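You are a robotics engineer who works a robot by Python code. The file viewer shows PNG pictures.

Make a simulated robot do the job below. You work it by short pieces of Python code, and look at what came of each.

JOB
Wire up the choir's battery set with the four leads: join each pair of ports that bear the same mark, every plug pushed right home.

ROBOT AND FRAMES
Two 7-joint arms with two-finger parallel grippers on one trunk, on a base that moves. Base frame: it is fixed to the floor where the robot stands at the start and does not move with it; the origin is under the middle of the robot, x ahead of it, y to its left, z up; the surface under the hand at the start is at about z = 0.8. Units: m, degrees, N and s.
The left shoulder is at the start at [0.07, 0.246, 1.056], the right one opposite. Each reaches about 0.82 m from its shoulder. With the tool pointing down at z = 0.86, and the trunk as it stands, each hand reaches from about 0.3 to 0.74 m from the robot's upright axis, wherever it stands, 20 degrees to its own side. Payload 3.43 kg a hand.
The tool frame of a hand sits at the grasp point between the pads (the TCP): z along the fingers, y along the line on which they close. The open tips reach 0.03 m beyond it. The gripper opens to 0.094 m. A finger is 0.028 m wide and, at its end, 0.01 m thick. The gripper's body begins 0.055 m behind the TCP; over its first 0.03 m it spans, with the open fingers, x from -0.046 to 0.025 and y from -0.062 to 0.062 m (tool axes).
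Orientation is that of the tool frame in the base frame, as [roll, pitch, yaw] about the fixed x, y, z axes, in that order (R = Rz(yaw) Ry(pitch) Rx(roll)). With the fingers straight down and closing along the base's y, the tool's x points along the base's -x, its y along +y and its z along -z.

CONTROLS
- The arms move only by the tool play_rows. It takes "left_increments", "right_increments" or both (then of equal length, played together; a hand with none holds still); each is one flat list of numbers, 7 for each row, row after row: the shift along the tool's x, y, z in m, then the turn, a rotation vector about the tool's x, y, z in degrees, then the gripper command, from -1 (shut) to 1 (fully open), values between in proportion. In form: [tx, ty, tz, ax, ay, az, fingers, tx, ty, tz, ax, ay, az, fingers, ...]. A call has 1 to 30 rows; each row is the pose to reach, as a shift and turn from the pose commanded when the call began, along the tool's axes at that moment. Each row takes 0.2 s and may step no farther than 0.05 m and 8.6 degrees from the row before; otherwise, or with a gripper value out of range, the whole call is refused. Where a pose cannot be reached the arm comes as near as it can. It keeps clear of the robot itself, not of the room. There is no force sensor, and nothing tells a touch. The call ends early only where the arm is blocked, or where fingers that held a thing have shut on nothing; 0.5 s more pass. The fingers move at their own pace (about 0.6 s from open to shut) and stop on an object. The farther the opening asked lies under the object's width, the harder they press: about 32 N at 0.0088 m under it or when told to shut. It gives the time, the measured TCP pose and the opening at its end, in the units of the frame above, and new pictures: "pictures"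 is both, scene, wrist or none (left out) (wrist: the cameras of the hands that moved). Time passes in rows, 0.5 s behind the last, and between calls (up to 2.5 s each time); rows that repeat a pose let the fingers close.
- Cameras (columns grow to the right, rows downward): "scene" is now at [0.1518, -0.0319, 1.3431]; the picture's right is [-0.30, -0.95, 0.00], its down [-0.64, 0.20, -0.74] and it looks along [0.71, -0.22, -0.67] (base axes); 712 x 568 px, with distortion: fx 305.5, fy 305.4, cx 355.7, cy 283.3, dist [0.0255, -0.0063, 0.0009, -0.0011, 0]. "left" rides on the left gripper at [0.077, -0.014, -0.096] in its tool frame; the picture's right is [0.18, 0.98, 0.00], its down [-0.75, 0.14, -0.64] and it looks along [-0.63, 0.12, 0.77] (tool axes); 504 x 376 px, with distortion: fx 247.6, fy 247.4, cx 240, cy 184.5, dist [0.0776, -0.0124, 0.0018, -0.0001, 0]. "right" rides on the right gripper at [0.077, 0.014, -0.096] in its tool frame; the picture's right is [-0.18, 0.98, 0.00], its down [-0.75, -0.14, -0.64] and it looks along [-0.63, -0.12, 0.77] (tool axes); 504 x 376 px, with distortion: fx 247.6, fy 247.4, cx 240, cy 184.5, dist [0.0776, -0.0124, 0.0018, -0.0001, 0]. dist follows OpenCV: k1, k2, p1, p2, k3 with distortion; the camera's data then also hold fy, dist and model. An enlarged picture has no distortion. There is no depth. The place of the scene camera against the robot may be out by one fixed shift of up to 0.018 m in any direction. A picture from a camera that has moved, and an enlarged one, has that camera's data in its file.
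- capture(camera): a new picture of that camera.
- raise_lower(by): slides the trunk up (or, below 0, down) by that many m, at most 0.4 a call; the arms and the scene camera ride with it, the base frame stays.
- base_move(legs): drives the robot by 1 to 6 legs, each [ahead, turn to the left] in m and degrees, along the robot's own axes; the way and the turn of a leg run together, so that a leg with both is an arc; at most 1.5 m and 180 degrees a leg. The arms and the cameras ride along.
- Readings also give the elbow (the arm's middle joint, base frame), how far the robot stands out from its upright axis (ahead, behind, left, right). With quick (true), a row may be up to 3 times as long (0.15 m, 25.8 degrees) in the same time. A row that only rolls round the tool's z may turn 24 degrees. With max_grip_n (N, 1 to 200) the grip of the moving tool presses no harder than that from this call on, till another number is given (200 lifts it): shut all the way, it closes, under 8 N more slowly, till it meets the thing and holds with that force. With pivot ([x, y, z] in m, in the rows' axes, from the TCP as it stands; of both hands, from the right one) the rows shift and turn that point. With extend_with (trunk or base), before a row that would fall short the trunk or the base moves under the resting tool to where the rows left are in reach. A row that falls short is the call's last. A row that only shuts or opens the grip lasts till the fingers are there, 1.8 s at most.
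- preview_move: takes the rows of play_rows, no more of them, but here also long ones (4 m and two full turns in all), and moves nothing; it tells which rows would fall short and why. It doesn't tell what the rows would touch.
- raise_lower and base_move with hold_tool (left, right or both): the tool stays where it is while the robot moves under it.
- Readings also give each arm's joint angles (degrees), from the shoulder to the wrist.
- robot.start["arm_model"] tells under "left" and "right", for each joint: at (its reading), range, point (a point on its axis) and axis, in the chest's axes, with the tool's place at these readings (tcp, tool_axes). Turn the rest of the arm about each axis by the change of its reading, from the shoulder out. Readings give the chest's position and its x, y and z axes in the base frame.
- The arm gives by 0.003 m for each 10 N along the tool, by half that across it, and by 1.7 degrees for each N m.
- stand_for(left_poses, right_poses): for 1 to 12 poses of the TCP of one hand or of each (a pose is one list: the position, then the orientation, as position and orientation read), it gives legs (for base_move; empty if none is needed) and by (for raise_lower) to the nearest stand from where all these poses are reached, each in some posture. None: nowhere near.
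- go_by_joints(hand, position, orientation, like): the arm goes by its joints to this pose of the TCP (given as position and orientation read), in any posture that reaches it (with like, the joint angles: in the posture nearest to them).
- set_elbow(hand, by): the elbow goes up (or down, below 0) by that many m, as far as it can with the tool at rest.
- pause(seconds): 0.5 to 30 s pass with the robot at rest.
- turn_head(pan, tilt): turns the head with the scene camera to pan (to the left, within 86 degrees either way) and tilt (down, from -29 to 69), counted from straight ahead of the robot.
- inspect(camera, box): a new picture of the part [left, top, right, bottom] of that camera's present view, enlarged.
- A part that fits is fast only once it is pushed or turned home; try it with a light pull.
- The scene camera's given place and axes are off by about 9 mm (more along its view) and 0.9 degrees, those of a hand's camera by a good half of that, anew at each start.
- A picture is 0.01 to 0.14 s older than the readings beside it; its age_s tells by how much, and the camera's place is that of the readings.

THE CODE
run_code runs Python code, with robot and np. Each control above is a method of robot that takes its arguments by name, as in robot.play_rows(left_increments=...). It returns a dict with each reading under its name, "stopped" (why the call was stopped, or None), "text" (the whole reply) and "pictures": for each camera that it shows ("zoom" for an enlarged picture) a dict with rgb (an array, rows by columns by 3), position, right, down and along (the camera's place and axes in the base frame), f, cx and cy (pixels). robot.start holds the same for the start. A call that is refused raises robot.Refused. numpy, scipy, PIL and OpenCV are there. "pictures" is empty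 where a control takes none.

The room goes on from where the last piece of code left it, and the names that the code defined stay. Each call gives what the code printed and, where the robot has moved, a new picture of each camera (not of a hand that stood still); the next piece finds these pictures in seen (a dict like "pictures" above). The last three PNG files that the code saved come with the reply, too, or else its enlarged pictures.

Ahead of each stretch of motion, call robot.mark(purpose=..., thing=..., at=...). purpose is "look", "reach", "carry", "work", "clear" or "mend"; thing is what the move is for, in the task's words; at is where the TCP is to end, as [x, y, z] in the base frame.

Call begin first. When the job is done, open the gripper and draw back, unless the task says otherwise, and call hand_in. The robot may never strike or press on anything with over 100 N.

Request:
begin()

```text
The code runs in /workdir/runs/start0.
clock: 0.0
left_position: [0.5215, 0.1213, 1.169]
left_orientation: [-180.0, 0.0, 179.9]
left_width: 0.0939
left_joint angles: [149.5, 10.9, 42.6, 64.9, 12.9, -119.6, 72.3]
left_elbow: [0.2356, 0.2833, 1.2935]
right_position: [0.3576, -0.2277, 1.1421]
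right_orientation: [179.9, 0.0, -179.9]
right_width: 0.094
right_joint angles: [169.6, 50.7, 48.5, 112.0, 3.3, -125.2, 91.8]
right_elbow: [0.1241, -0.457, 1.2519]
trunk travel left (down, up): [-0.636, 0.204]
robot x, y, heading: [-0.0036, -0.0009, 0.0]
stands out: [0.578, 0.272, 0.36, 0.535]
chest position: [-0.0004, 0.0001, 1.055]
chest axes: [[1.0, 0.0, -0.0001], [0.0, 1.0, 0.0001], [0.0001, -0.0001, 1.0]]
head pan, tilt: [-17.4, 42.0]
at 0 s; pictures: scene, right, left
```

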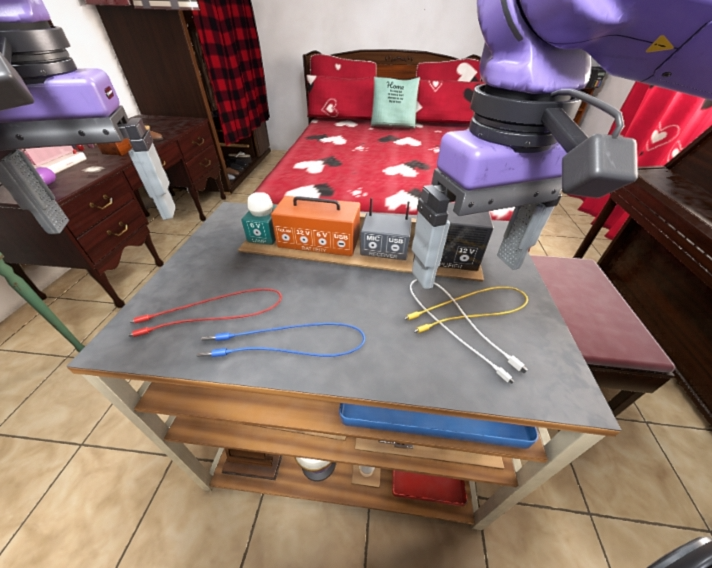

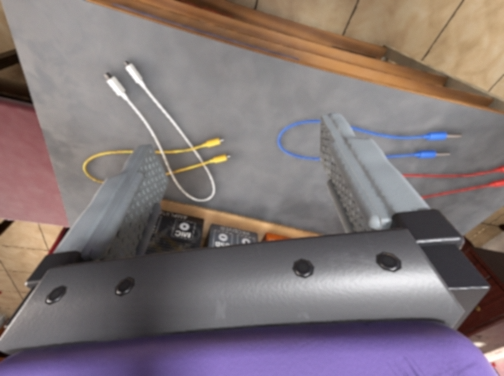

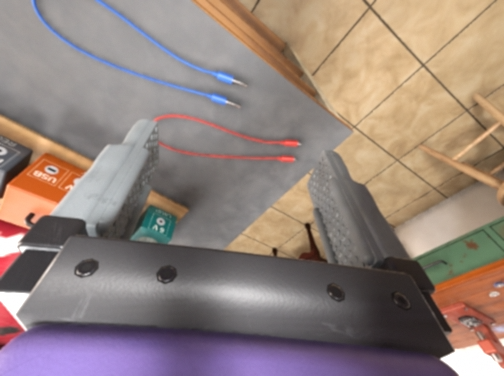

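```python
import pprint
s=robot.start
print(s.keys())
pprint.pprint({k:v for k,v in s.items() if k not in('pictures','text')})
for k,p in s['pictures'].items():
    print(k,{a:b for a,b in p.items() if a!='rgb'})
r=robot.inspect(camera='scene',box=[230,180,370,290])
print({a:b for a,b in r['pictures']['zoom'].items() if a!='rgb'}, r['pictures']['zoom']['rgb'].shape)
z1=r['pictures']['zoom']
z2=robot.inspect(camera='scene',box=[355,185,495,295])['pictures']['zoom']
```

```text
dict_keys(['stopped', 'text', 'clock', 'left_position', 'left_orientation', 'left_width', 'left_joint angles', 'left_elbow', 'right_position', 'right_orientation', 'right_width', 'right_joint angles', 'right_elbow', 'trunk travel left (down, up)', 'robot x, y, heading', 'stands out', 'chest position', 'chest axes', 'head pan, tilt', 'pictures', 'arm_model'])
{'arm_model': {'left': {'at': [149.5,
                               10.89,
                               42.55,
                               64.87,
                               12.85,
                               -119.58,
                               72.35],
                        'axis': [[0.0, -1.0, 0.0001],
                                 [-0.8617, 0.0, 0.5074],
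                                 [-0.4982, -0.189, -0.8462],
                                 [0.5121, 0.7234, -0.4631],
                                 [-0.845, 0.5209, -0.1207],
                                 [-0.8254, -0.2629, 0.4997],
                                 [-0.0007, 0.0003, 1.0]],
                        'point': [[0.0699, 0.1772, 0.0001],
                                  [0.0699, 0.2464, 0.0001],
                                  [0.1131, 0.2628, 0.0736],
                                  [0.2349, 0.2814, 0.2372],
                                  [0.3299, 0.2391, 0.2762],
                                  [0.5221, 0.1206, 0.3037],
                                  [0.5221, 0.1206, 0.2487]],
                        'range': [[-66.0, 170.0],
                                  [-23.0, 147.0],
                                  [-147.0, 147.0],
                                  [2.0, 144.0],
                                  [-164.0, 164.0],
                                  [-164.0, 164.0],
                                  [-172.0, 172.0]],
                        'slides': [False,
                                   False,
                                   False,
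                                   False,
                                   False,
                                   False,
                                   False],
                        'tcp': [0.5222, 0.1205, 0.1137],
                        'tool_axes': [[-1.0, -0.0005, -0.0007],
                                      [-0.0005, 1.0, -0.0003],
                                      [0.0007, -0.0003, -1.0]]},
               'right': {'at': [169.6,
                                50.67,
                                48.47,
                                112.0,
                                3.34,
                                -125.17,
                                91.79],
                         'axis': [[0.0, -1.0, 0.0001],
                                  [0.9836, 0.0, -0.1804],
                                  [0.1143, -0.7734, 0.6235],
                                  [-0.6438, 0.4203, 0.6394],
                                  [0.6587, 0.7297, 0.1837],
                                  [0.8664, 0.0289, -0.4986],
                                  [0.0018, 0.001, -1.0]],
                         'point': [[0.0699, -0.177, 0.0001],
                                   [0.0699, -0.2462, 0.0001],
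                                   [0.0798, -0.3134, 0.0543],
                                   [0.1254, -0.4561, 0.194],
                                   [0.2075, -0.394, 0.2358],
                                   [0.3573, -0.228, 0.2775],
                                   [0.3574, -0.228, 0.2225]],
                         'range': [[-66.0, 170.0],
                                   [-23.0, 147.0],
                                   [-147.0, 147.0],
                                   [2.0, 144.0],
                                   [-164.0, 164.0],
                                   [-164.0, 164.0],
                                   [-172.0, 172.0]],
                         'slides': [False,
                                    False,
                                    False,
                                    False,
                                    False,
                                    False,
                                    False],
                         'tcp': [0.3576, -0.2278, 0.0875],
                         'tool_axes': [[-1.0, -0.0016, -0.0018],
                                       [-0.0016, 1.0, 0.001],
                                       [0.0018, 0.001, -1.0]]}},
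 'chest axes': [[1.0, 0.0, -0.0001],
                [0.0, 1.0, 0.0001],
                [0.0001, -0.0001, 1.0]],
 'chest position': [-0.0004, 0.0001, 1.055],
 'clock': 0.0,
 'head pan, tilt': [-17.4, 42.0],
 'left_elbow': [0.2356, 0.2833, 1.2935],
 'left_joint angles': [149.5, 10.9, 42.6, 64.9, 12.9, -119.6, 72.3],
 'left_orientation': [-180.0, 0.0, 179.9],
 'left_position': [0.5215, 0.1213, 1.169],
 'left_width': 0.0939,
 'right_elbow': [0.1241, -0.457, 1.2519],
 'right_joint angles': [169.6, 50.7, 48.5, 112.0, 3.3, -125.2, 91.8],
 'right_orientation': [179.9, 0.0, -179.9],
 'right_position': [0.3576, -0.2277, 1.1421],
 'right_width': 0.094,
 'robot x, y, heading': [-0.0036, -0.0009, 0.0],
 'stands out': [0.578, 0.272, 0.36, 0.535],
 'stopped': None,
 'trunk travel left (down, up)': [-0.636, 0.204]}
scene {'position': array([ 0.1518, -0.0319,  1.3431]), 'right': array([-0.2989, -0.9543,  0.    ]), 'down': array([-0.6389,  0.2001, -0.7428]), 'along': array([ 0.7089, -0.222 , -0.6695]), 'f': 305.5, 'cx': 355.7, 'cy': 283.3, 'fy': 305.4, 'dist': array([ 0.0255, -0.0063,  0.0009, -0.0011,  0.    ]), 'model': 'radial', 'age_s': 0.021}
right {'position': array([ 0.281 , -0.2133,  1.2397]), 'right': array([1.826e-01, 9.832e-01, 9.000e-04]), 'down': array([ 0.7536, -0.1405,  0.6421]), 'along': array([ 0.6315, -0.1165, -0.7666]), 'f': 247.6, 'cx': 240.0, 'cy': 184.5, 'fy': 247.4, 'dist': array([ 0.0776, -0.0124,  0.0018, -0.0001,  0.    ]), 'model': 'radial', 'age_s': 0.014}
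left {'position': array([0.446 , 0.1065, 1.2666]), 'right': array([-0.1848,  0.9828,  0.0023]), 'down': array([0.7536, 0.1402, 0.6421]), 'along': array([ 0.6308,  0.1204, -0.7665]), 'f': 247.6, 'cx': 240.0, 'cy': 184.5, 'fy': 247.4, 'dist': array([ 0.0776, -0.0124,  0.0018, -0.0001,  0.    ]), 'model': 'radial', 'age_s': 0.044}
{'position': array([ 0.1518, -0.0319,  1.3431]), 'right': array([-0.2989, -0.9543,  0.    ]), 'down': array([-0.6389,  0.2001, -0.7428]), 'along': array([ 0.7089, -0.222 , -0.6695]), 'f': 1561.3, 'cx': 638.8, 'cy': 531.8, 'age_s': 0.021} (571, 712, 3)
at 0 s; pictures: 002_zoom.png, 003_zoom.png
```

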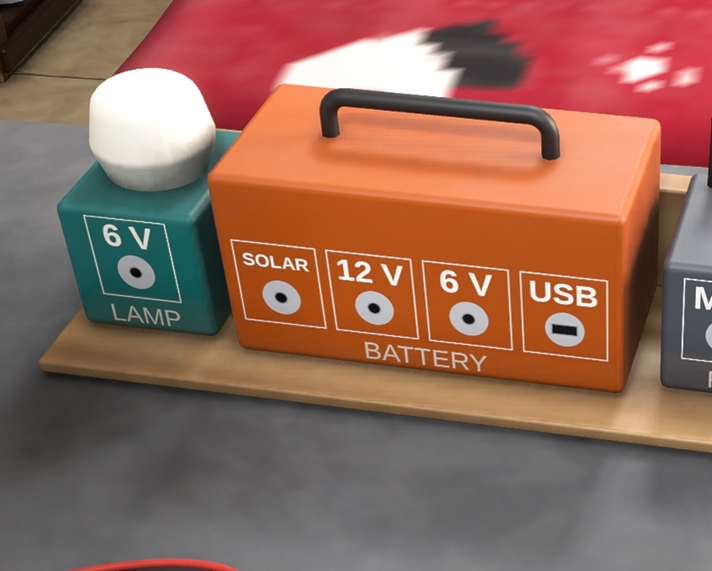

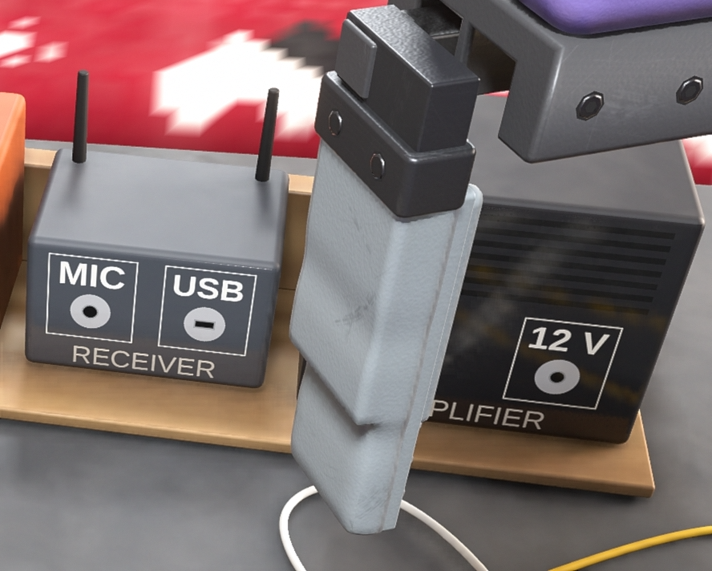

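```python
z3=robot.inspect(camera='scene',box=[120,290,240,380])['pictures']['zoom']
z4=robot.inspect(camera='scene',box=[395,270,545,390])['pictures']['zoom']
z5=robot.inspect(camera='right',box=[70,40,250,175])['pictures']['zoom']
```

```text
at 0 s; pictures: 004_zoom.png, 005_zoom.png, 006_zoom.png
```

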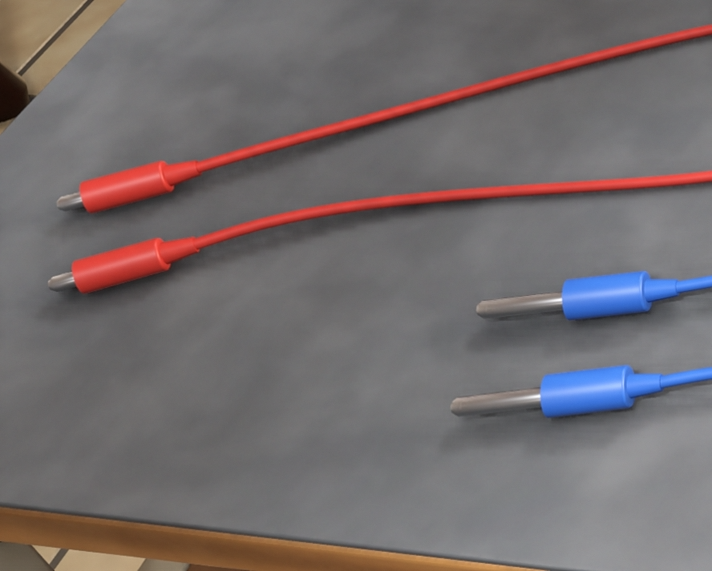

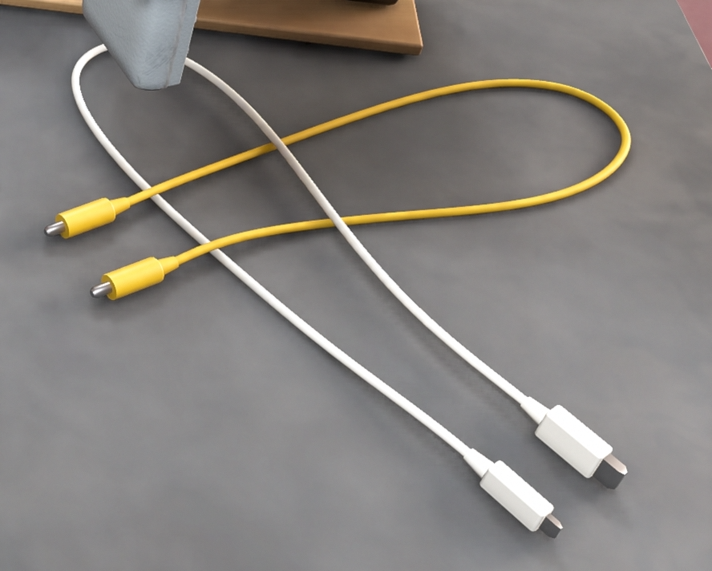

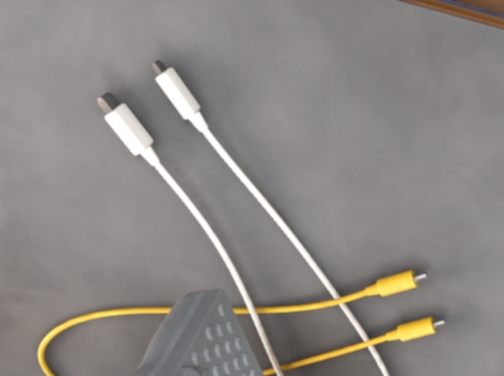

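```python
z6=robot.inspect(camera='scene',box=[480,340,540,390])['pictures']['zoom']
z7=robot.inspect(camera='scene',box=[395,295,455,345])['pictures']['zoom']
z8=robot.inspect(camera='right',box=[85,50,165,110])['pictures']['zoom']
for z in (z6,z7,z8): print(z['f'],z['cx'],z['cy'],z['rgb'].shape)
```

```text
3497.9 -1399.1 -642.9 (571, 712, 3)
3492.3 -435.4 -133.8 (571, 712, 3)
1577.6 963.6 837.9 (376, 504, 3)
at 0 s; pictures: 007_zoom.png, 008_zoom.png, 009_zoom.png
```

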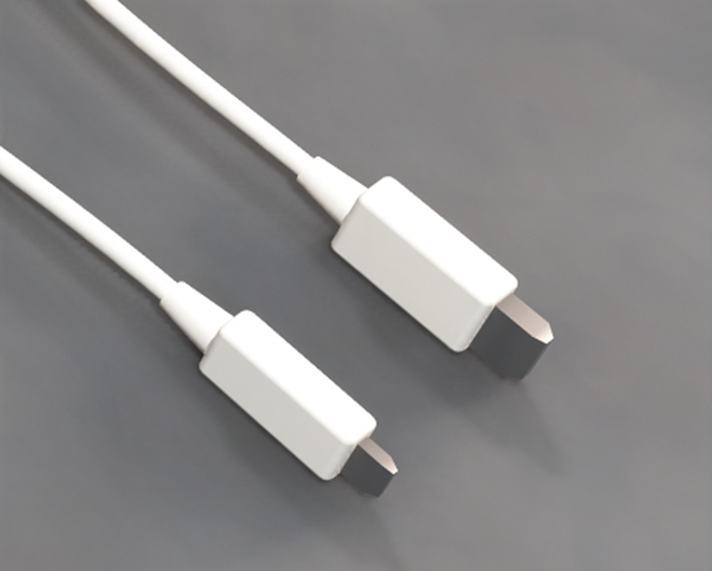

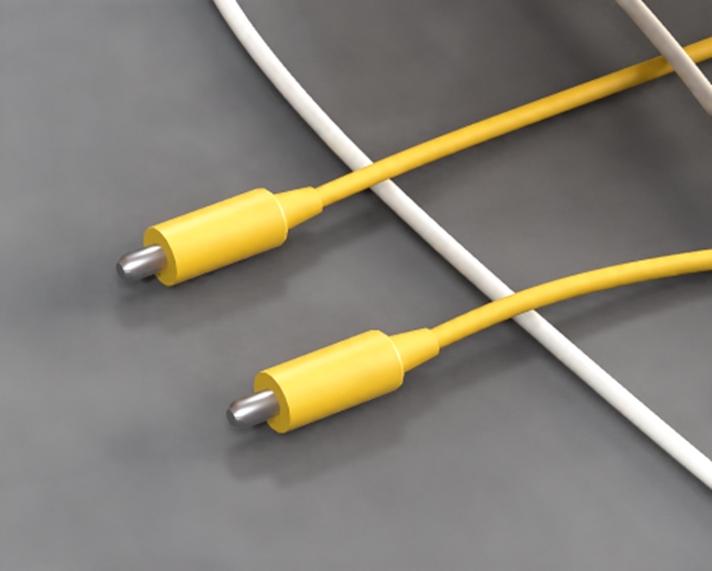

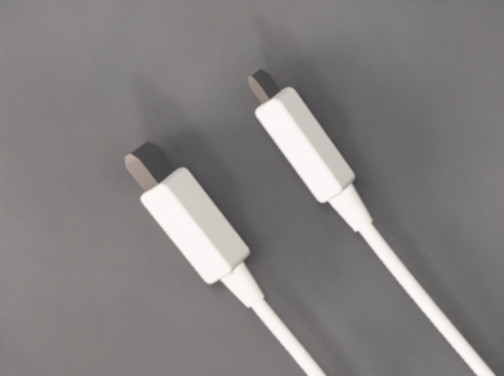

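```python
import cv2, pickle
from scipy.spatial.transform import Rotation as Rot
from scipy.optimize import least_squares
from PIL import Image
np.set_printoptions(precision=4,suppress=True,linewidth=150)
def camR(p): return np.array([p['right'],p['down'],p['along']]).T
def Kof(p): return np.array([[p['f'],0,p['cx']],[0,p.get('fy',p['f']),p['cy']],[0,0,1.]])
def norm_xy(p,uv):
    d=p.get('dist',None)
    d=np.zeros(5) if d is None else np.array(d,float)
    return cv2.undistortPoints(np.array(uv,float).reshape(-1,1,2),Kof(p),d).reshape(-1,2)
def ray(p,uv):
    x=norm_xy(p,uv)[0]; d=camR(p)@np.array([x[0],x[1],1]); return np.array(p['position']),d/np.linalg.norm(d)
def onz(p,uv,z):
    o,d=ray(p,uv); return o+d*(z-o[2])/d[2]
def tri(*obs):
    A=np.zeros((3,3));b=np.zeros(3);rs=[ray(p,uv) for p,uv in obs]
    for o,d in rs:
        M=np.eye(3)-np.outer(d,d);A+=M;b+=M@o
    X=np.linalg.solve(A,b)
    return X,[round(float(np.linalg.norm(np.cross(X-o,d))),4) for o,d in rs]
def proj(p,X):
    X=np.array(X,float).reshape(-1,3); Xc=(X-np.array(p['position']))@camR(p)
    d=p.get('dist',None); d=np.zeros(5) if d is None else np.array(d,float)
    return cv2.projectPoints(Xc,np.zeros(3),np.zeros(3),Kof(p),d)[0].reshape(-1,2)
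S0=robot.start['pictures']
print('usbA tip',tri((z6,(535,358)),(z8,(137,150))))
print('usbC tip',tri((z6,(388,483)),(z8,(255,73))))
print('yel1 tip',tri((z7,(120,269)),(z5,(445,322))))
print('yel2 tip',tri((z7,(230,416)),(z5,(427,275))))
for n,uv in dict(tl=(68,365),tr=(620,429),bl=(220,202)).items(): print(n,onz(S0['scene'],uv,0.8))
print('board',onz(z1,(41,371),0.8),onz(z2,(653,496),0.8))
zl1=robot.inspect(camera='left',box=[200,60,320,170])['pictures']['zoom']
zr1=robot.inspect(camera='right',box=[400,110,504,200])['pictures']['zoom']
zl2=robot.inspect(camera='left',box=[0,120,200,260])['pictures']['zoom']
```

```text
usbA tip (array([ 0.3633, -0.4387,  0.8253]), [0.0004, 0.0004])
usbC tip (array([ 0.353 , -0.4033,  0.8206]), [0.0006, 0.0006])
yel1 tip (array([ 0.5662, -0.2836,  0.8028]), [0.0052, 0.0052])
yel2 tip (array([ 0.5227, -0.2871,  0.8066]), [0.0048, 0.0048])
tl [0.6659 0.4145 0.8   ]
tr [ 0.2348 -0.5342  0.8   ]
bl [1.3114 0.1355 0.8   ]
board [0.9661 0.0805 0.8   ] [ 0.6326 -0.5393  0.8   ]
at 0 s; pictures: 010_zoom.png, 011_zoom.png, 012_zoom.png
```

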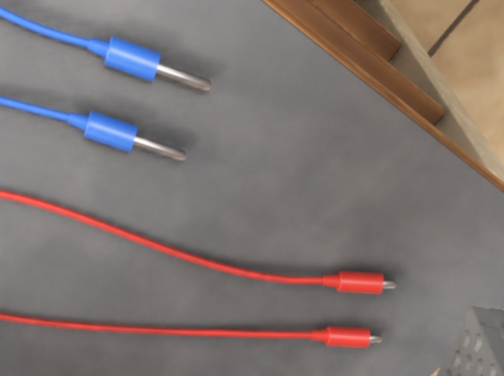

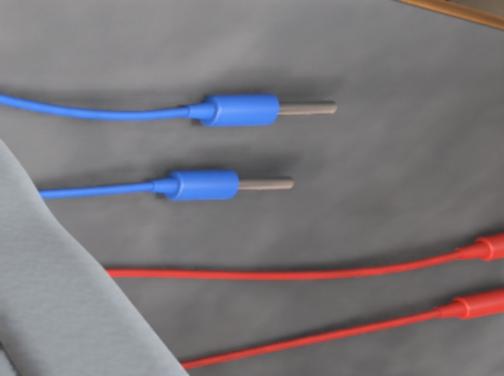

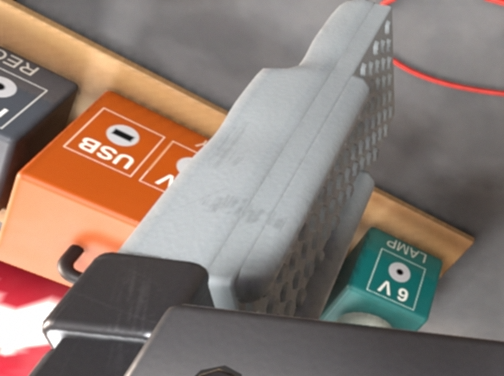

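```python
zr2=robot.inspect(camera='right',box=[150,170,290,275])['pictures']['zoom']
zf1=robot.inspect(camera='scene',box=[400,170,560,300])['pictures']['zoom']
zf2=robot.inspect(camera='scene',box=[0,100,190,250])['pictures']['zoom']
```

```text
at 0 s; pictures: 013_zoom.png, 014_zoom.png, 015_zoom.png
```

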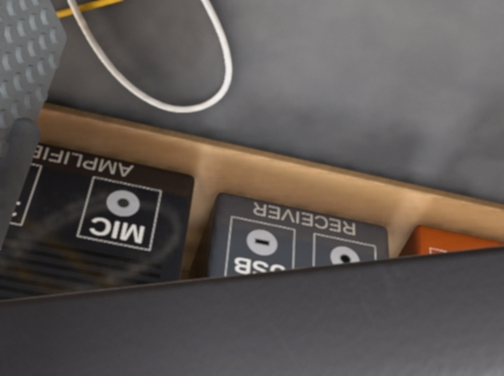

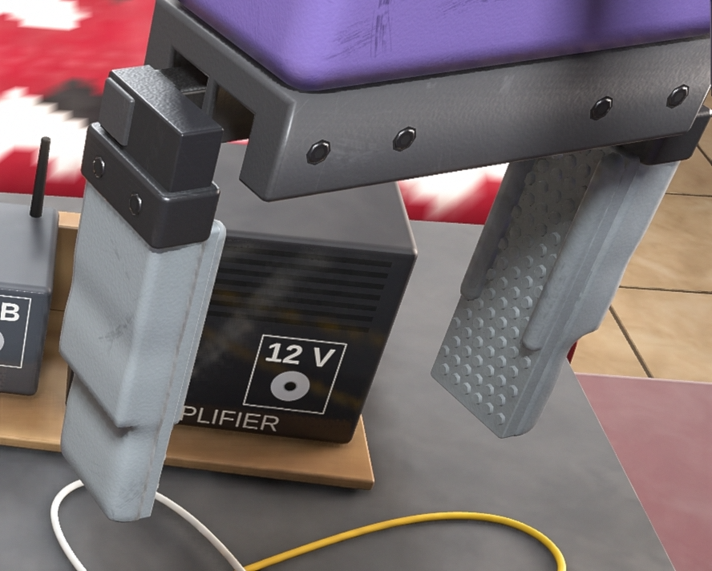

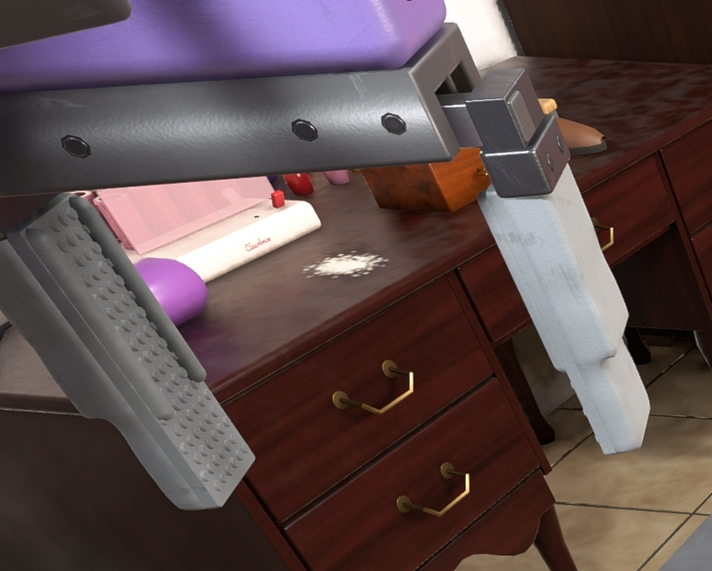

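```python
def Rrpy(o): return Rot.from_euler('xyz',o,degrees=True).as_matrix()
def rpy(R): return Rot.from_matrix(R).as_euler('xyz',degrees=True)
def pose(r,h): return np.array(r[h+'_position'],float),Rrpy(r[h+'_orientation'])
def corr(p,c):
    q=dict(p); R=camR(p); U,_,Vt=np.linalg.svd(R); R=U@Vt
    q['position']=np.array(p['position'])+R@c[:3]
    R2=R@Rot.from_rotvec(c[3:6]).as_matrix(); q['right'],q['down'],q['along']=R2.T
    return q
pts={
'usbA_tip':[('s',z6,(535,358)),('r',z8,(137,149))],
'usbC_tip':[('s',z6,(388,483)),('r',z8,(255,73))],
'usbA_end':[('s',z6,(307,167)),('r',z8,(257,303))],
'usbC_end':[('s',z6,(171,292)),('r',z8,(364,227))],
'y1_tip':[('s',z7,(120,269)),('r',z5,(445,322))],
'y2_tip':[('s',z7,(230,416)),('r',z5,(427,275))],
'b1_tip':[('s',z3,(477,310)),('r',zr1,(294,183)),('l',zl1,(186,157))],
'b2_tip':[('s',z3,(451,407)),('r',zr1,(337,107)),('l',zl1,(211,87))],
'b1_end':[('s',z3,(676,287)),('r',zr1,(154,186)),('l',zl1,(68,118))],
'b2_end':[('s',z3,(660,382)),('r',zr1,(190,112)),('l',zl1,(88,44))],
'r1_tip':[('s',z3,(57,204)),('l',zl1,(382,340))],
'r2_tip':[('s',z3,(49,284)),('l',zl1,(396,285))],
'r1_end':[('s',z3,(197,167)),('l',zl1,(311,335)),('r',zr1,(436,313))],
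'r2_end':[('s',z3,(197,243)),('l',zl1,(323,281)),('r',zr1,(459,253))],
'lamp':[('s',z1,(136,272)),('l',zl2,(400,272))],
'bUSB':[('s',z1,(565,330)),('l',zl2,(123,135))],
'rUSB':[('s',z2,(204,324.5)),('r',zr2,(261.5,242))],
'rMIC':[('s',z2,(90,311.5)),('r',zr2,(345,259))],
}
st=robot.start
pr,Rr=pose(st,'right'); pl,Rl=pose(st,'left')
known=[('s',zf1,(431,372),pr+Rr@[-.014,-.047,.03]),('s',zf1,(501,438),pr+Rr@[.014,-.047,.03]),('s',zf1,(151,517),pr+Rr@[.014,.047,.03]),
('s',zf2,(255,457),pl+Rl@[-.014,.047,.03]),('s',zf2,(222,507),pl+Rl@[.014,.047,.03]),('s',zf2,(603,454),pl+Rl@[.014,-.047,.03])]
for c,p,uv,X in known: print(uv,proj(p,X))
names=list(pts)
X0=np.array([tri(*[(p,uv) for c,p,uv in pts[n]])[0] for n in names])
def unpack(x): return dict(s=x[0:6],r=x[6:12],l=x[12:18]),x[18:].reshape(-1,3)
def res(x):
    C,X=unpack(x);o=[]
    for n,P in zip(names,X):
        for c,p,uv in pts[n]: o+=list((proj(corr(p,C[c]),P)[0]-uv)/1.0)
    for c,p,uv,P in known: o+=list((proj(corr(p,C[c]),P)[0]-uv)/6)
    o+=list(C['s'][:3]/0.012)+list(C['s'][3:]/np.radians(.7))
    for k in 'rl': o+=list(C[k][:3]/0.004)+list(C[k][3:]/np.radians(.4))
    return np.array(o)
sol=least_squares(res,np.r_[np.zeros(18),X0.ravel()])
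C0,XX=unpack(sol.x); print(sol.cost)
for k in C0: print(k,C0[k][:3],np.degrees(C0[k][3:]))
W=dict(zip(names,XX))
for n in names: print(n,W[n])
print(sol.fun.round(1))
```

```text
(431, 372) [[424.5051 433.1321]]
(501, 438) [[492.5328 499.1547]]
(151, 517) [[164.4705 577.3291]]
(255, 457) [[350.3509 524.3715]]
(222, 507) [[321.837  575.5477]]
(603, 454) [[668.776 522.198]]
10.912510515294299
s [0.0048 0.0149 0.0202] [-0.0535  0.4828 -0.1546]
r [-0.0016 -0.0025  0.0035] [ 0.2736 -0.0105 -0.1632]
l [ 0.0021 -0.0034 -0.0006] [ 0.0828 -0.1224  0.022 ]
usbA_tip [ 0.3659 -0.4537  0.7971]
usbC_tip [ 0.3542 -0.4148  0.7962]
usbA_end [ 0.4102 -0.4418  0.7968]
usbC_end [ 0.3963 -0.404   0.7951]
y1_tip [ 0.5606 -0.2871  0.7944]
y2_tip [ 0.5194 -0.2912  0.7955]
b1_tip [0.632  0.145  0.7994]
b2_tip [0.5918 0.151  0.7995]
b1_end [0.6214 0.0788 0.8001]
b2_end [0.5817 0.085  0.8   ]
r1_tip [0.73   0.2939 0.798 ]
r2_tip [0.6887 0.2882 0.799 ]
r1_end [0.7354 0.2482 0.7973]
r2_end [0.6944 0.2426 0.798 ]
lamp [0.9435 0.0002 0.8428]
bUSB [ 0.8209 -0.2124  0.8419]
rUSB [ 0.7692 -0.3489  0.836 ]
rMIC [ 0.7957 -0.294   0.838 ]
[ 0.3  0.1  0.4  0.2 -0.2 -0.1 -0.3 -0.2 -0.2 -0.1 -0.3 -0.2  0.1  0.   0.1  0.1  0.1  0.1  0.2  0.3  0.2  0.2  0.5  0.7 -0.3 -0.2 -0.1 -0.6 -0.5
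  0.3 -0.   0.4  0.2  0.2 -0.4  0.2  0.3 -0.5 -0.1 -0.1  0.8 -0.4 -0.1 -0.7 -0.3 -0.5  0.6 -0.3  0.1 -0.   0.2 -0.  -0.1  0.1 -0.3  0.   0.9 -0.1
  1.1  0.6  0.4 -0.3 -0.8  0.6 -1.1 -0.6 -0.3  1.1  0.  -0.   0.  -0.  -0.1  0.2 -0.2  0.3 -0.  -0.1 -0.  -0.1 -0.1 -0.3 -0.1 -0.3 -0.5  0.  -0.
  0.1  0.6 -0.1  0.5  0.1  0.1  0.2 -0.5  0.5  0.4  1.2  1.7 -0.1  0.7 -0.2 -0.4 -0.6  0.9  0.7 -0.  -0.4  0.5 -0.9 -0.2  0.2 -0.3  0.1]
at 0 s; pictures: none, as the robot has not moved
```

```python
cs=lambda p: corr(p,C0['s'])
sc=cs(S0['scene'])
def L(p,uvs,z=0.795):
    P=np.array([onz(p,u,z) for u in uvs]); return np.linalg.norm(np.diff(P,axis=0),axis=1).sum(),P
red=[(131,322),(153,315),(185,306),(215,298),(245,291),(268,290),(278,292),(281,298),(276,305),(262,312),(235,317),(200,319),(170,323),(153,328),(130,335)]
blue=[(201,339),(235,335),(265,331),(295,326),(325,323),(350,326),(362,332),(365,340),(358,349),(340,355),(315,355),(285,352),(255,349),(230,351),(197,355)]
yel=[(46,232),(130,202),(200,174),(280,143),(360,114),(440,92),(510,83),(570,90),(610,112),(627,140),(615,168),(575,191),(510,205),(420,213),(330,222),(250,234),(178,261),(92,293)]
wh=[(555,530),(467,453),(380,385),(290,315),(210,248),(150,190),(100,135),(77,90),(82,60),(105,48),(150,48),(190,62),(240,100),(280,145),(335,220),(390,285),(450,343),(527,402),(620,478)]
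for n,p,u in (('red',sc,red),('blue',sc,blue),('yel',cs(z4),yel),('white',cs(z4),wh)): print(n,L(p,u)[0])
print('red1',[onz(cs(z3),u,.798) for u in [(57,204),(82,197),(168,176),(197,167),(120,172),(128,202)]])
print('blue1',[onz(cs(z3),u,.799) for u in [(477,310),(564,301),(647,291),(676,287),(602,276),(606,316)]])
print('yel1',[onz(cs(z7),u,.795) for u in [(118,270),(160,255),(275,214),(320,197),(205,207),(228,266)]])
for n,uv in dict(tl=(68,365),tr=(620,429),bl=(220,202)).items(): print(n,onz(sc,uv,0.79))
print('board',onz(cs(z1),(41,371),0.79),onz(cs(z2),(653,496),0.79))
zp1=robot.inspect(camera='scene',box=[244,213,314,253])['pictures']['zoom']
zp2=robot.inspect(camera='scene',box=[294,222,354,258])['pictures']['zoom']
zp3=robot.inspect(camera='scene',box=[360,226,412,262])['pictures']['zoom']
```

```text
red 0.6816175563555522
blue 0.7256707843923673
yel 0.6662219147851435
white 0.6759104247678732
red1 [array([0.73  , 0.2939, 0.798 ]), array([0.731 , 0.2859, 0.798 ]), array([0.733 , 0.2577, 0.798 ]), array([0.7347, 0.2481, 0.798 ]), array([0.7404, 0.275 , 0.798 ]), array([0.7234, 0.2694, 0.798 ])]
blue1 [array([0.6323, 0.145 , 0.799 ]), array([0.6274, 0.1164, 0.799 ]), array([0.6234, 0.0889, 0.799 ]), array([0.6222, 0.0791, 0.799 ]), array([0.6351, 0.1039, 0.799 ]), array([0.6163, 0.1025, 0.799 ])]
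yel1 [array([ 0.56  , -0.2864,  0.795 ]), array([ 0.5612, -0.296 ,  0.795 ]), array([ 0.5643, -0.3229,  0.795 ]), array([ 0.5658, -0.3337,  0.795 ]), array([ 0.5703, -0.3102,  0.795 ]), array([ 0.5545, -0.3077,  0.795 ])]
tl [0.6514 0.3867 0.79  ]
tr [ 0.2325 -0.5339  0.79  ]
bl [1.2727 0.1148 0.79  ]
board [0.9416 0.0635 0.79  ] [ 0.621  -0.5395  0.79  ]
at 0 s; pictures: 016_zoom.png, 017_zoom.png, 018_zoom.png
```

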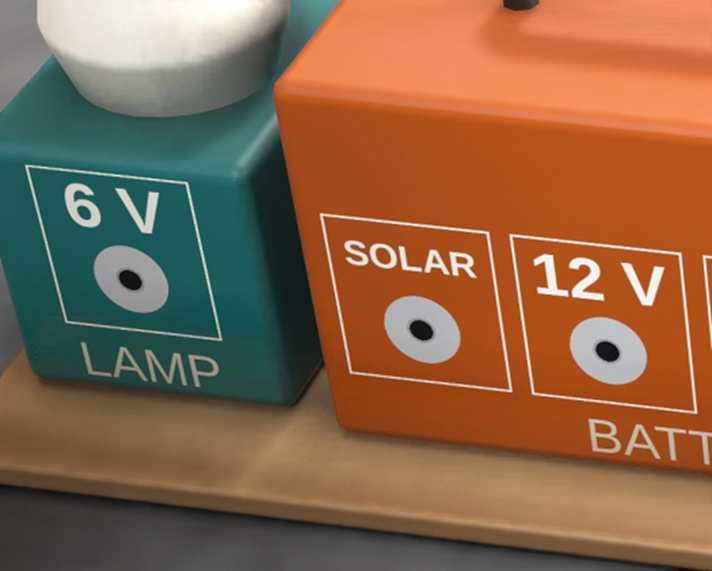

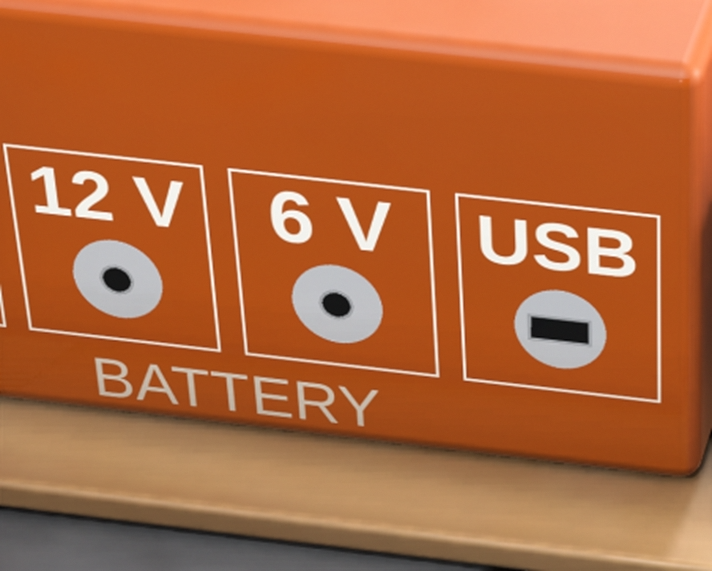

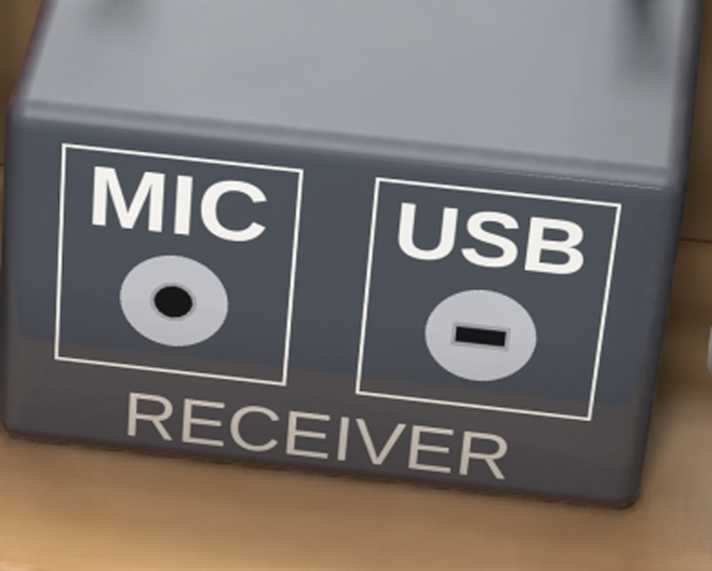

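```python
def hd(a,b):
    d=np.array(b)-np.array(a); return np.degrees(np.arctan2(d[1],d[0]))
print('lamp',hd(onz(cs(zp1),(26,166),.87),onz(cs(zp1),(188,182),.87))+90, hd(onz(cs(zp1),(64,323),.82),onz(cs(zp1),(220,340),.82))+90)
print('batt',hd(onz(cs(z1),(231,240),.87),onz(cs(z1),(608,281),.87))+90, hd(onz(cs(z1),(247,318),.82),onz(cs(z1),(608,361),.82))+90)
print('recv',hd(onz(cs(zp3),(64,144),.87),onz(cs(zp3),(621,206),.87))+90, hd(onz(cs(zp3),(56,357),.82),onz(cs(zp3),(590,419),.82))+90)
print('amp',hd(onz(cs(z2),(525,319),.87),onz(cs(z2),(623,329),.87))+90)
def onplane(p,uv,P0,n):
    o,d=ray(p,uv); return o+d*((np.array(P0)-o)@n)/(d@n)
def hv(a): a=np.radians(a); return np.array([np.cos(a),np.sin(a),0])
n0=hv(-28); l0=hv(62)
W['b6']=onplane(cs(zp2),(336.5,304),W['bUSB'],n0);W['b12']=onplane(cs(zp2),(117,279.5),W['bUSB'],n0)
W['a12']=onz(cs(z2),(557,377),0.838); W['aMIC']=onz(corr(zr2,C0['r']),(122.5,203),0.838)
for k in W: print(k,W[k],round(W[k]@n0,4),round(W[k]@l0,4))
print('batt top',onplane(cs(z1),(620,220),W['bUSB'],n0),'bot',onplane(cs(z1),(620,392),W['bUSB'],n0))
print('lamp top',onplane(cs(z1),(120,208),W['lamp'],n0),'bot',onplane(cs(z1),(215,335),W['lamp'],n0))
print('recv top',onplane(cs(z2),(270,266),W['rUSB'],n0),'bot',onplane(cs(z2),(258,388),W['rUSB'],n0))
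print('amp top',onplane(cs(z2),(700,222),W['a12'],n0),'bot',onplane(cs(z2),(625,443),W['a12'],n0))
for nm,p,P,us in (('b6',zp2,W['b6'],[(292,299),(382,309),(322,303),(351,306)]),('bUSB',zp2,W['bUSB'],[(531,326),(588,333),(560,320),(560,340)]),('rUSB',zp3,W['rUSB'],[(455,333),(505,339),(481,328),(480,344)]),('rMIC',zp3,W['rMIC'],[(154,299),(192,303),(120,295),(227,307)])):
    q=[onplane(cs(p),u,P,n0) for u in us]; print(nm,np.linalg.norm(q[0]-q[1]),np.linalg.norm(q[2]-q[3]))
AM=robot.start['arm_model']
def fk(h,q,allpts=False):
    m=AM[h]; R=np.eye(3); t=np.zeros(3); P=[];A=[]
    for i in range(7):
        a=np.array(m['axis'][i]);a=a/np.linalg.norm(a); p=np.array(m['point'][i])
        P.append(R@p+t);A.append(R@a)
        Ri=cv2.Rodrigues(a*np.radians(q[i]-m['at'][i]))[0]
        t=t+R@(p-Ri@p); R=R@Ri
    T=R@np.array(m['tcp'])+t; RR=R@np.array(m['tool_axes']).T
    return (T,RR,np.array(P),np.array(A)) if allpts else (T,RR)
for h in ('left','right'):
    T,R,P,A=fk(h,np.zeros(7),True); print(h,T,R,P,A,sep='\n')
```

```text
lamp -27.23522405955498 -27.605357636839315
batt -28.131208253957794 -28.464369043552637
recv -28.487404426527107 -28.279829024580323
amp -27.403734204216732
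usbA_tip [ 0.3659 -0.4537  0.7971] 0.5361 -0.2289
usbC_tip [ 0.3542 -0.4148  0.7962] 0.5075 -0.2
usbA_end [ 0.4102 -0.4418  0.7968] 0.5696 -0.1976
usbC_end [ 0.3963 -0.404   0.7951] 0.5396 -0.1706
y1_tip [ 0.5606 -0.2871  0.7944] 0.6297 0.0097
y2_tip [ 0.5194 -0.2912  0.7955] 0.5954 -0.0133
b1_tip [0.632  0.145  0.7994] 0.4899 0.4247
b2_tip [0.5918 0.151  0.7995] 0.4517 0.4112
b1_end [0.6214 0.0788 0.8001] 0.5117 0.3613
b2_end [0.5817 0.085  0.8   ] 0.4737 0.3481
r1_tip [0.73   0.2939 0.798 ] 0.5066 0.6022
r2_tip [0.6887 0.2882 0.799 ] 0.4728 0.5778
r1_end [0.7354 0.2482 0.7973] 0.5328 0.5644
r2_end [0.6944 0.2426 0.798 ] 0.4993 0.5402
lamp [0.9435 0.0002 0.8428] 0.833 0.4431
bUSB [ 0.8209 -0.2124  0.8419] 0.8245 0.1978
rUSB [ 0.7692 -0.3489  0.836 ] 0.8429 0.053
rMIC [ 0.7957 -0.294   0.838 ] 0.8406 0.1139
b6 [ 0.8456 -0.1659  0.8425] 0.8245 0.2505
b12 [ 0.8703 -0.1195  0.8425] 0.8245 0.303
a12 [ 0.6715 -0.5016  0.838 ] 0.8284 -0.1276
aMIC [ 0.71   -0.4306  0.838 ] 0.8291 -0.0469
batt top [ 0.8069 -0.2388  0.9122] bot [ 0.8069 -0.2387  0.8053]
lamp top [0.9437 0.0004 0.883 ] bot [ 0.9251 -0.0346  0.8057]
recv top [ 0.7551 -0.3754  0.8765] bot [ 0.7537 -0.378   0.7983]
amp top [ 0.6521 -0.5383  0.9342] bot [ 0.6513 -0.5398  0.8011]
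b6 0.02137855569232449 0.006894272350306212
bUSB 0.013320354813917122 0.005533561463791581
rUSB 0.009907195757991996 0.0038426992393653923
rMIC 0.007635391492255125 0.021506313409696415
left
[ 0.0701  0.2462 -0.8139]
[[-1.      0.0001  0.0002]
 [ 0.0001  1.     -0.0001]
 [-0.0002 -0.0001 -1.    ]]
[[ 0.0699  0.1772  0.0001]
 [ 0.0699  0.2464  0.0001]
 [ 0.07    0.2464 -0.0867]
 [ 0.0403  0.2464 -0.2894]
 [ 0.07    0.2464 -0.3964]
 [ 0.0701  0.2464 -0.6239]
 [ 0.0701  0.2463 -0.6789]]
[[ 0.     -1.      0.0001]
 [ 1.     -0.0001  0.0002]
 [-0.0002  0.0001  1.    ]
 [ 0.      1.     -0.0001]
 [-0.0002  0.0001  1.    ]
 [-0.0001 -0.8659  0.5003]
 [-0.0002  0.0001  1.    ]]
right
[ 0.07   -0.2462 -0.814 ]
[[-1.      0.      0.0002]
 [ 0.      1.     -0.    ]
 [-0.0002 -0.     -1.    ]]
[[ 0.0699 -0.177   0.0001]
 [ 0.0699 -0.2462  0.0001]
 [ 0.0699 -0.2462 -0.0868]
 [ 0.0403 -0.2462 -0.2895]
 [ 0.0701 -0.2462 -0.3965]
 [ 0.07   -0.2463 -0.624 ]
 [ 0.07   -0.2463 -0.679 ]]
[[ 0.     -1.      0.0001]
 [-1.      0.     -0.0001]
 [ 0.0002 -0.     -1.    ]
 [ 0.      1.     -0.0001]
 [ 0.0003  0.     -1.    ]
 [ 0.0001 -0.8659 -0.5002]
 [ 0.0002 -0.     -1.    ]]
at 0 s; pictures: none, as the robot has not moved
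```

```python
def toolR(head,tilt=22,roll=0):
    # plug points along heading; fingers lean forward by tilt; roll about plug axis
    f=hv(head); u=np.array([0,0,1.]); t=np.radians(tilt)
    z=f*np.sin(t)-u*np.cos(t); x=-(f*np.cos(t)+u*np.sin(t)); y=np.cross(z,x)
    return Rot.from_rotvec(f*np.radians(roll)).as_matrix()@np.array([x,y,z]).T
RNG=np.array(AM['left']['range'])
def ik(h,T,R,q0,it=60,null=0.02):
    q=np.array(q0,float); mid=RNG.mean(1); half=(RNG[:,1]-RNG[:,0])/2
    for k in range(it):
        t,r,P,A=fk(h,q,True)
        e=np.r_[T-t,0.3*Rot.from_matrix(R@r.T).as_rotvec()]
        J=np.vstack([np.cross(A,t-P).T,0.3*A.T])
        Jp=J.T@np.linalg.inv(J@J.T+1e-4*np.eye(6))
        g=-((q-mid)/half)**5*null*10 if k<it-4 else np.zeros(7)
        dq=Jp@e+(np.eye(7)-Jp@J)@g
        dq*=min(1,0.25/np.abs(dq).max()) if np.abs(dq).max()>0 else 1
        q=np.clip(q+np.degrees(dq),RNG[:,0],RNG[:,1])
    t,r=fk(h,q); return q,np.linalg.norm(np.r_[T-t,0.3*Rot.from_matrix(R@r.T).as_rotvec()])
W['y1_end']=onz(cs(z7),(320,197),.795);W['y2_end']=onz(cs(z7),(436,338),.795)
def pickpose(n):
    a=hd(W[n+'_end'],W[n+'_tip']); return W[n+'_end']+hv(a)*0.011+[0,0,0.028],a
def portpose(n): return W[n]-n0*0.027+[0,0,0.028],-28.
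def evalpath(h,stand,zc,seq):
    Rb=Rot.from_euler('z',stand[2],degrees=True).as_matrix(); c=np.array([stand[0],stand[1],zc])
    q=np.array(AM[h]['at']); T0,_=fk(h,q); prev=(Rb@T0+c,stand[2])
    for nm,(T,a) in seq:
        for s in np.linspace(0,1,9)[1:]:
            Ti=prev[0]*(1-s)+T*s; ai=prev[1]*(1-s)+a*s
            q,e=ik(h,Rb.T@(Ti-c),Rb.T@toolR(ai),q,it=12 if s<1 else 30)
        prev=(T,a); print('  ',h,nm,round(a),q.round(0),round(e,4))
for stand,zc in (((0.14,0,0),1.055),((0.14,0,0),1.2)):
    print(stand,zc)
    evalpath('right',stand,zc,[(n,pickpose(n) if n+'_tip' in W else portpose(n)) for n in ['usbA','bUSB','y1','a12','y2','b12','usbC','rUSB','b1','aMIC','b2','rMIC']])
for stand,zc in (((0.14,0,-30),1.055),((0.14,0,-30),1.2)):
    print(stand,zc)
    evalpath('left',stand,zc,[(n,pickpose(n) if n+'_tip' in W else portpose(n)) for n in ['r1','b6','r2','lamp','y2','b12','usbA','bUSB','b2','rMIC']])
    evalpath('right',stand,zc,[(n,pickpose(n) if n+'_tip' in W else portpose(n)) for n in ['usbA','bUSB','y1','a12','usbC','rUSB','b1','aMIC','b2','rMIC']])
```

```text
(0.14, 0, 0) 1.055
   right usbA -165 [-13. 147. 147. 130. -34. -59. 172.] 0.071
   right bUSB -28 [ -29.  147.  147.  120.   13. -127.  168.] 0.9116
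   right y1 96 [-36. 147. 147. 125.  63. -45. 172.] 0.171
   right a12 -28 [-32. 147. 147. 117.  88. -11. 172.] 0.4838
   right y2 97 [-32. 147. 147. 130.  61. -44. 172.] 0.1537
   right b12 -28 [-33. 147. 147. 144. 164.  11. 172.] 0.62
   right usbC -166 [ -21.  -23.  147.  144.  163. -148.  149.] 0.3865
   right rUSB -28 [  14.  -23.  147.  122.  164. -115.   29.] 0.4004
   right b1 81 [  12.  -23.  147.   94.  164. -136.  -30.] 0.4035
   right aMIC -28 [   3.  -23.  147.  139.  164. -112.    7.] 0.4546
   right b2 81 [   2.  -23.  147.  102.  164. -139.  -32.] 0.3998
   right rMIC -28 [  21.  -23.  147.  111.  164. -117.   42.] 0.3644
(0.14, 0, 0) 1.2
   right usbA -165 [ 85.  95.  59. 118. -75. -96. 172.] 0.2553
   right bUSB -28 [101.  16.  41.  68. -70. -55.  96.] 0.0
   right y1 96 [ 97.  71.  48. 102. -54. -56. -66.] 0.0
   right a12 -28 [105.  77.  47.  97. -97. -56.  75.] 0.0
   right y2 97 [ 97.  79.  48. 110. -60. -58. -64.] 0.0
   right b12 -28 [ 85.  -3.  55.  30. -64. -68.  86.] 0.0
   right usbC -166 [118.   1. -26. 124.  40. -22. 119.] 0.0
   right rUSB -28 [117.   9.  -0.  85. -40. -18.  65.] 0.0
   right b1 81 [ 89.   5.  58.  79. -68. -42.  -1.] 0.0
   right aMIC -28 [115.  56.  29.  96. -93. -48.  88.] 0.0
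   right b2 81 [ 88.   6.  59.  87. -79. -43.  11.] 0.0
   right rMIC -28 [103.  30.  40.  78. -79. -52.  94.] 0.0
(0.14, 0, -30) 1.055
   left r1 97 [141.  11. -30. 107.  -7. -45. 123.] 0.0
   left b6 -28 [124.  19.  31.  76. -44. -50.  52.] 0.0
   left r2 97 [140.   0. -34. 116.   8. -38. 110.] 0.0
   left lamp -28 [126.  33.  18.  69. -28. -48.  19.] 0.0
   left y2 97 [118. -23.   9.  50.  33. -96. 172.] 0.155
   left b12 -28 [117.  34.  45.  78. -58. -60.  54.] 0.0
   left usbA -165 [ 86. -23.  83.  30. -37. -94. -49.] 0.0919
   left bUSB -28 [114.  21.  49.  74. -58. -62.  65.] 0.0
   left b2 81 [156. -13.  -2. 135.  -6. -35. 137.] 0.0
   left rMIC -28 [108.   7.  52.  58. -53. -66.  67.] 0.0
   right usbA -165 [140. -16.  -4. 104.  18. -62. 155.] 0.0
   right bUSB -28 [ 94. -21.  67.  24. -59. -81.  72.] 0.0734
   right y1 96 [ 95.  28.  73.  79. -35. -87. -57.] 0.0
   right a12 -28 [114.  19.  44.  69. -52. -58.  54.] 0.0
   right usbC -166 [144. -18.   1. 110.  18. -59. 159.] 0.0
   right rUSB -28 [ 99.  -6.  63.  39. -56. -74.  65.] 0.0
   right b1 81 [ 85. -23.  86.  48. -57. -80. -12.] 0.094
   right aMIC -28 [105.  14.  61.  63. -62. -70.  66.] 0.0
   right b2 81 [ 85. -23.  85.  61. -61. -77.  -5.] 0.0328
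   right rMIC -28 [ 91. -23.  74.  13. -63. -82.  60.] 0.0088
(0.14, 0, -30) 1.2
   left r1 97 [117.  18. -22.  96. -14. -30. 129.] 0.0
   left b6 -28 [106.  14.  27.  69. -54. -35.  53.] 0.0
   left r2 97 [116.   7. -27. 105.   7. -22. 111.] 0.0
   left lamp -28 [104.  33.  26.  60. -38. -35.  17.] 0.0
   left y2 97 [ 88. -23.  -4.  32.  25. -91. 172.] 0.1773
   left b12 -28 [102.  27.  39.  70. -67. -41.  53.] 0.0
   left usbA -165 [ 63. -23.  79.   2. -46. -90. -76.] 0.2396
   left bUSB -28 [  79.   26.   80.   66.  -91.  -68. -172.] 0.6229
   left b2 81 [  93.   60.   49.  123.  -83.  -96. -151.] 0.0
   left rMIC -28 [  80.    8.   77.   48.  -86.  -67. -172.] 0.6251
   right usbA -165 [115. -18.  -9.  93.  17. -47. 153.] 0.0
   right bUSB -28 [ 75. -23.  62.   9. -68. -68.  65.] 0.136
   right y1 96 [  71.  -23.   92.    2.  -35. -120. -139.] 0.4134
   right a12 -28 [  79.   26.   80.   61.  -87.  -63. -172.] 0.686
   right usbC -166 [  80.   43.   69.   99.  -64. -103. -133.] 0.0
   right rUSB -28 [  76.  -11.   83.   23.  -86.  -67. -172.] 0.6861
   right b1 81 [ 63. -23.  84.  41. -77. -72. -21.] 0.1063
   right aMIC -28 [ 86.  11.  64.  53. -78. -59.  64.] 0.0
   right b2 81 [ 61. -23.  83.  48. -82. -71. -16.] 0.0752
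   right rMIC -28 [ 76. -16.  76.  21. -83. -67.  63.] 0.0365
at 0 s; pictures: none, as the robot has not moved
```

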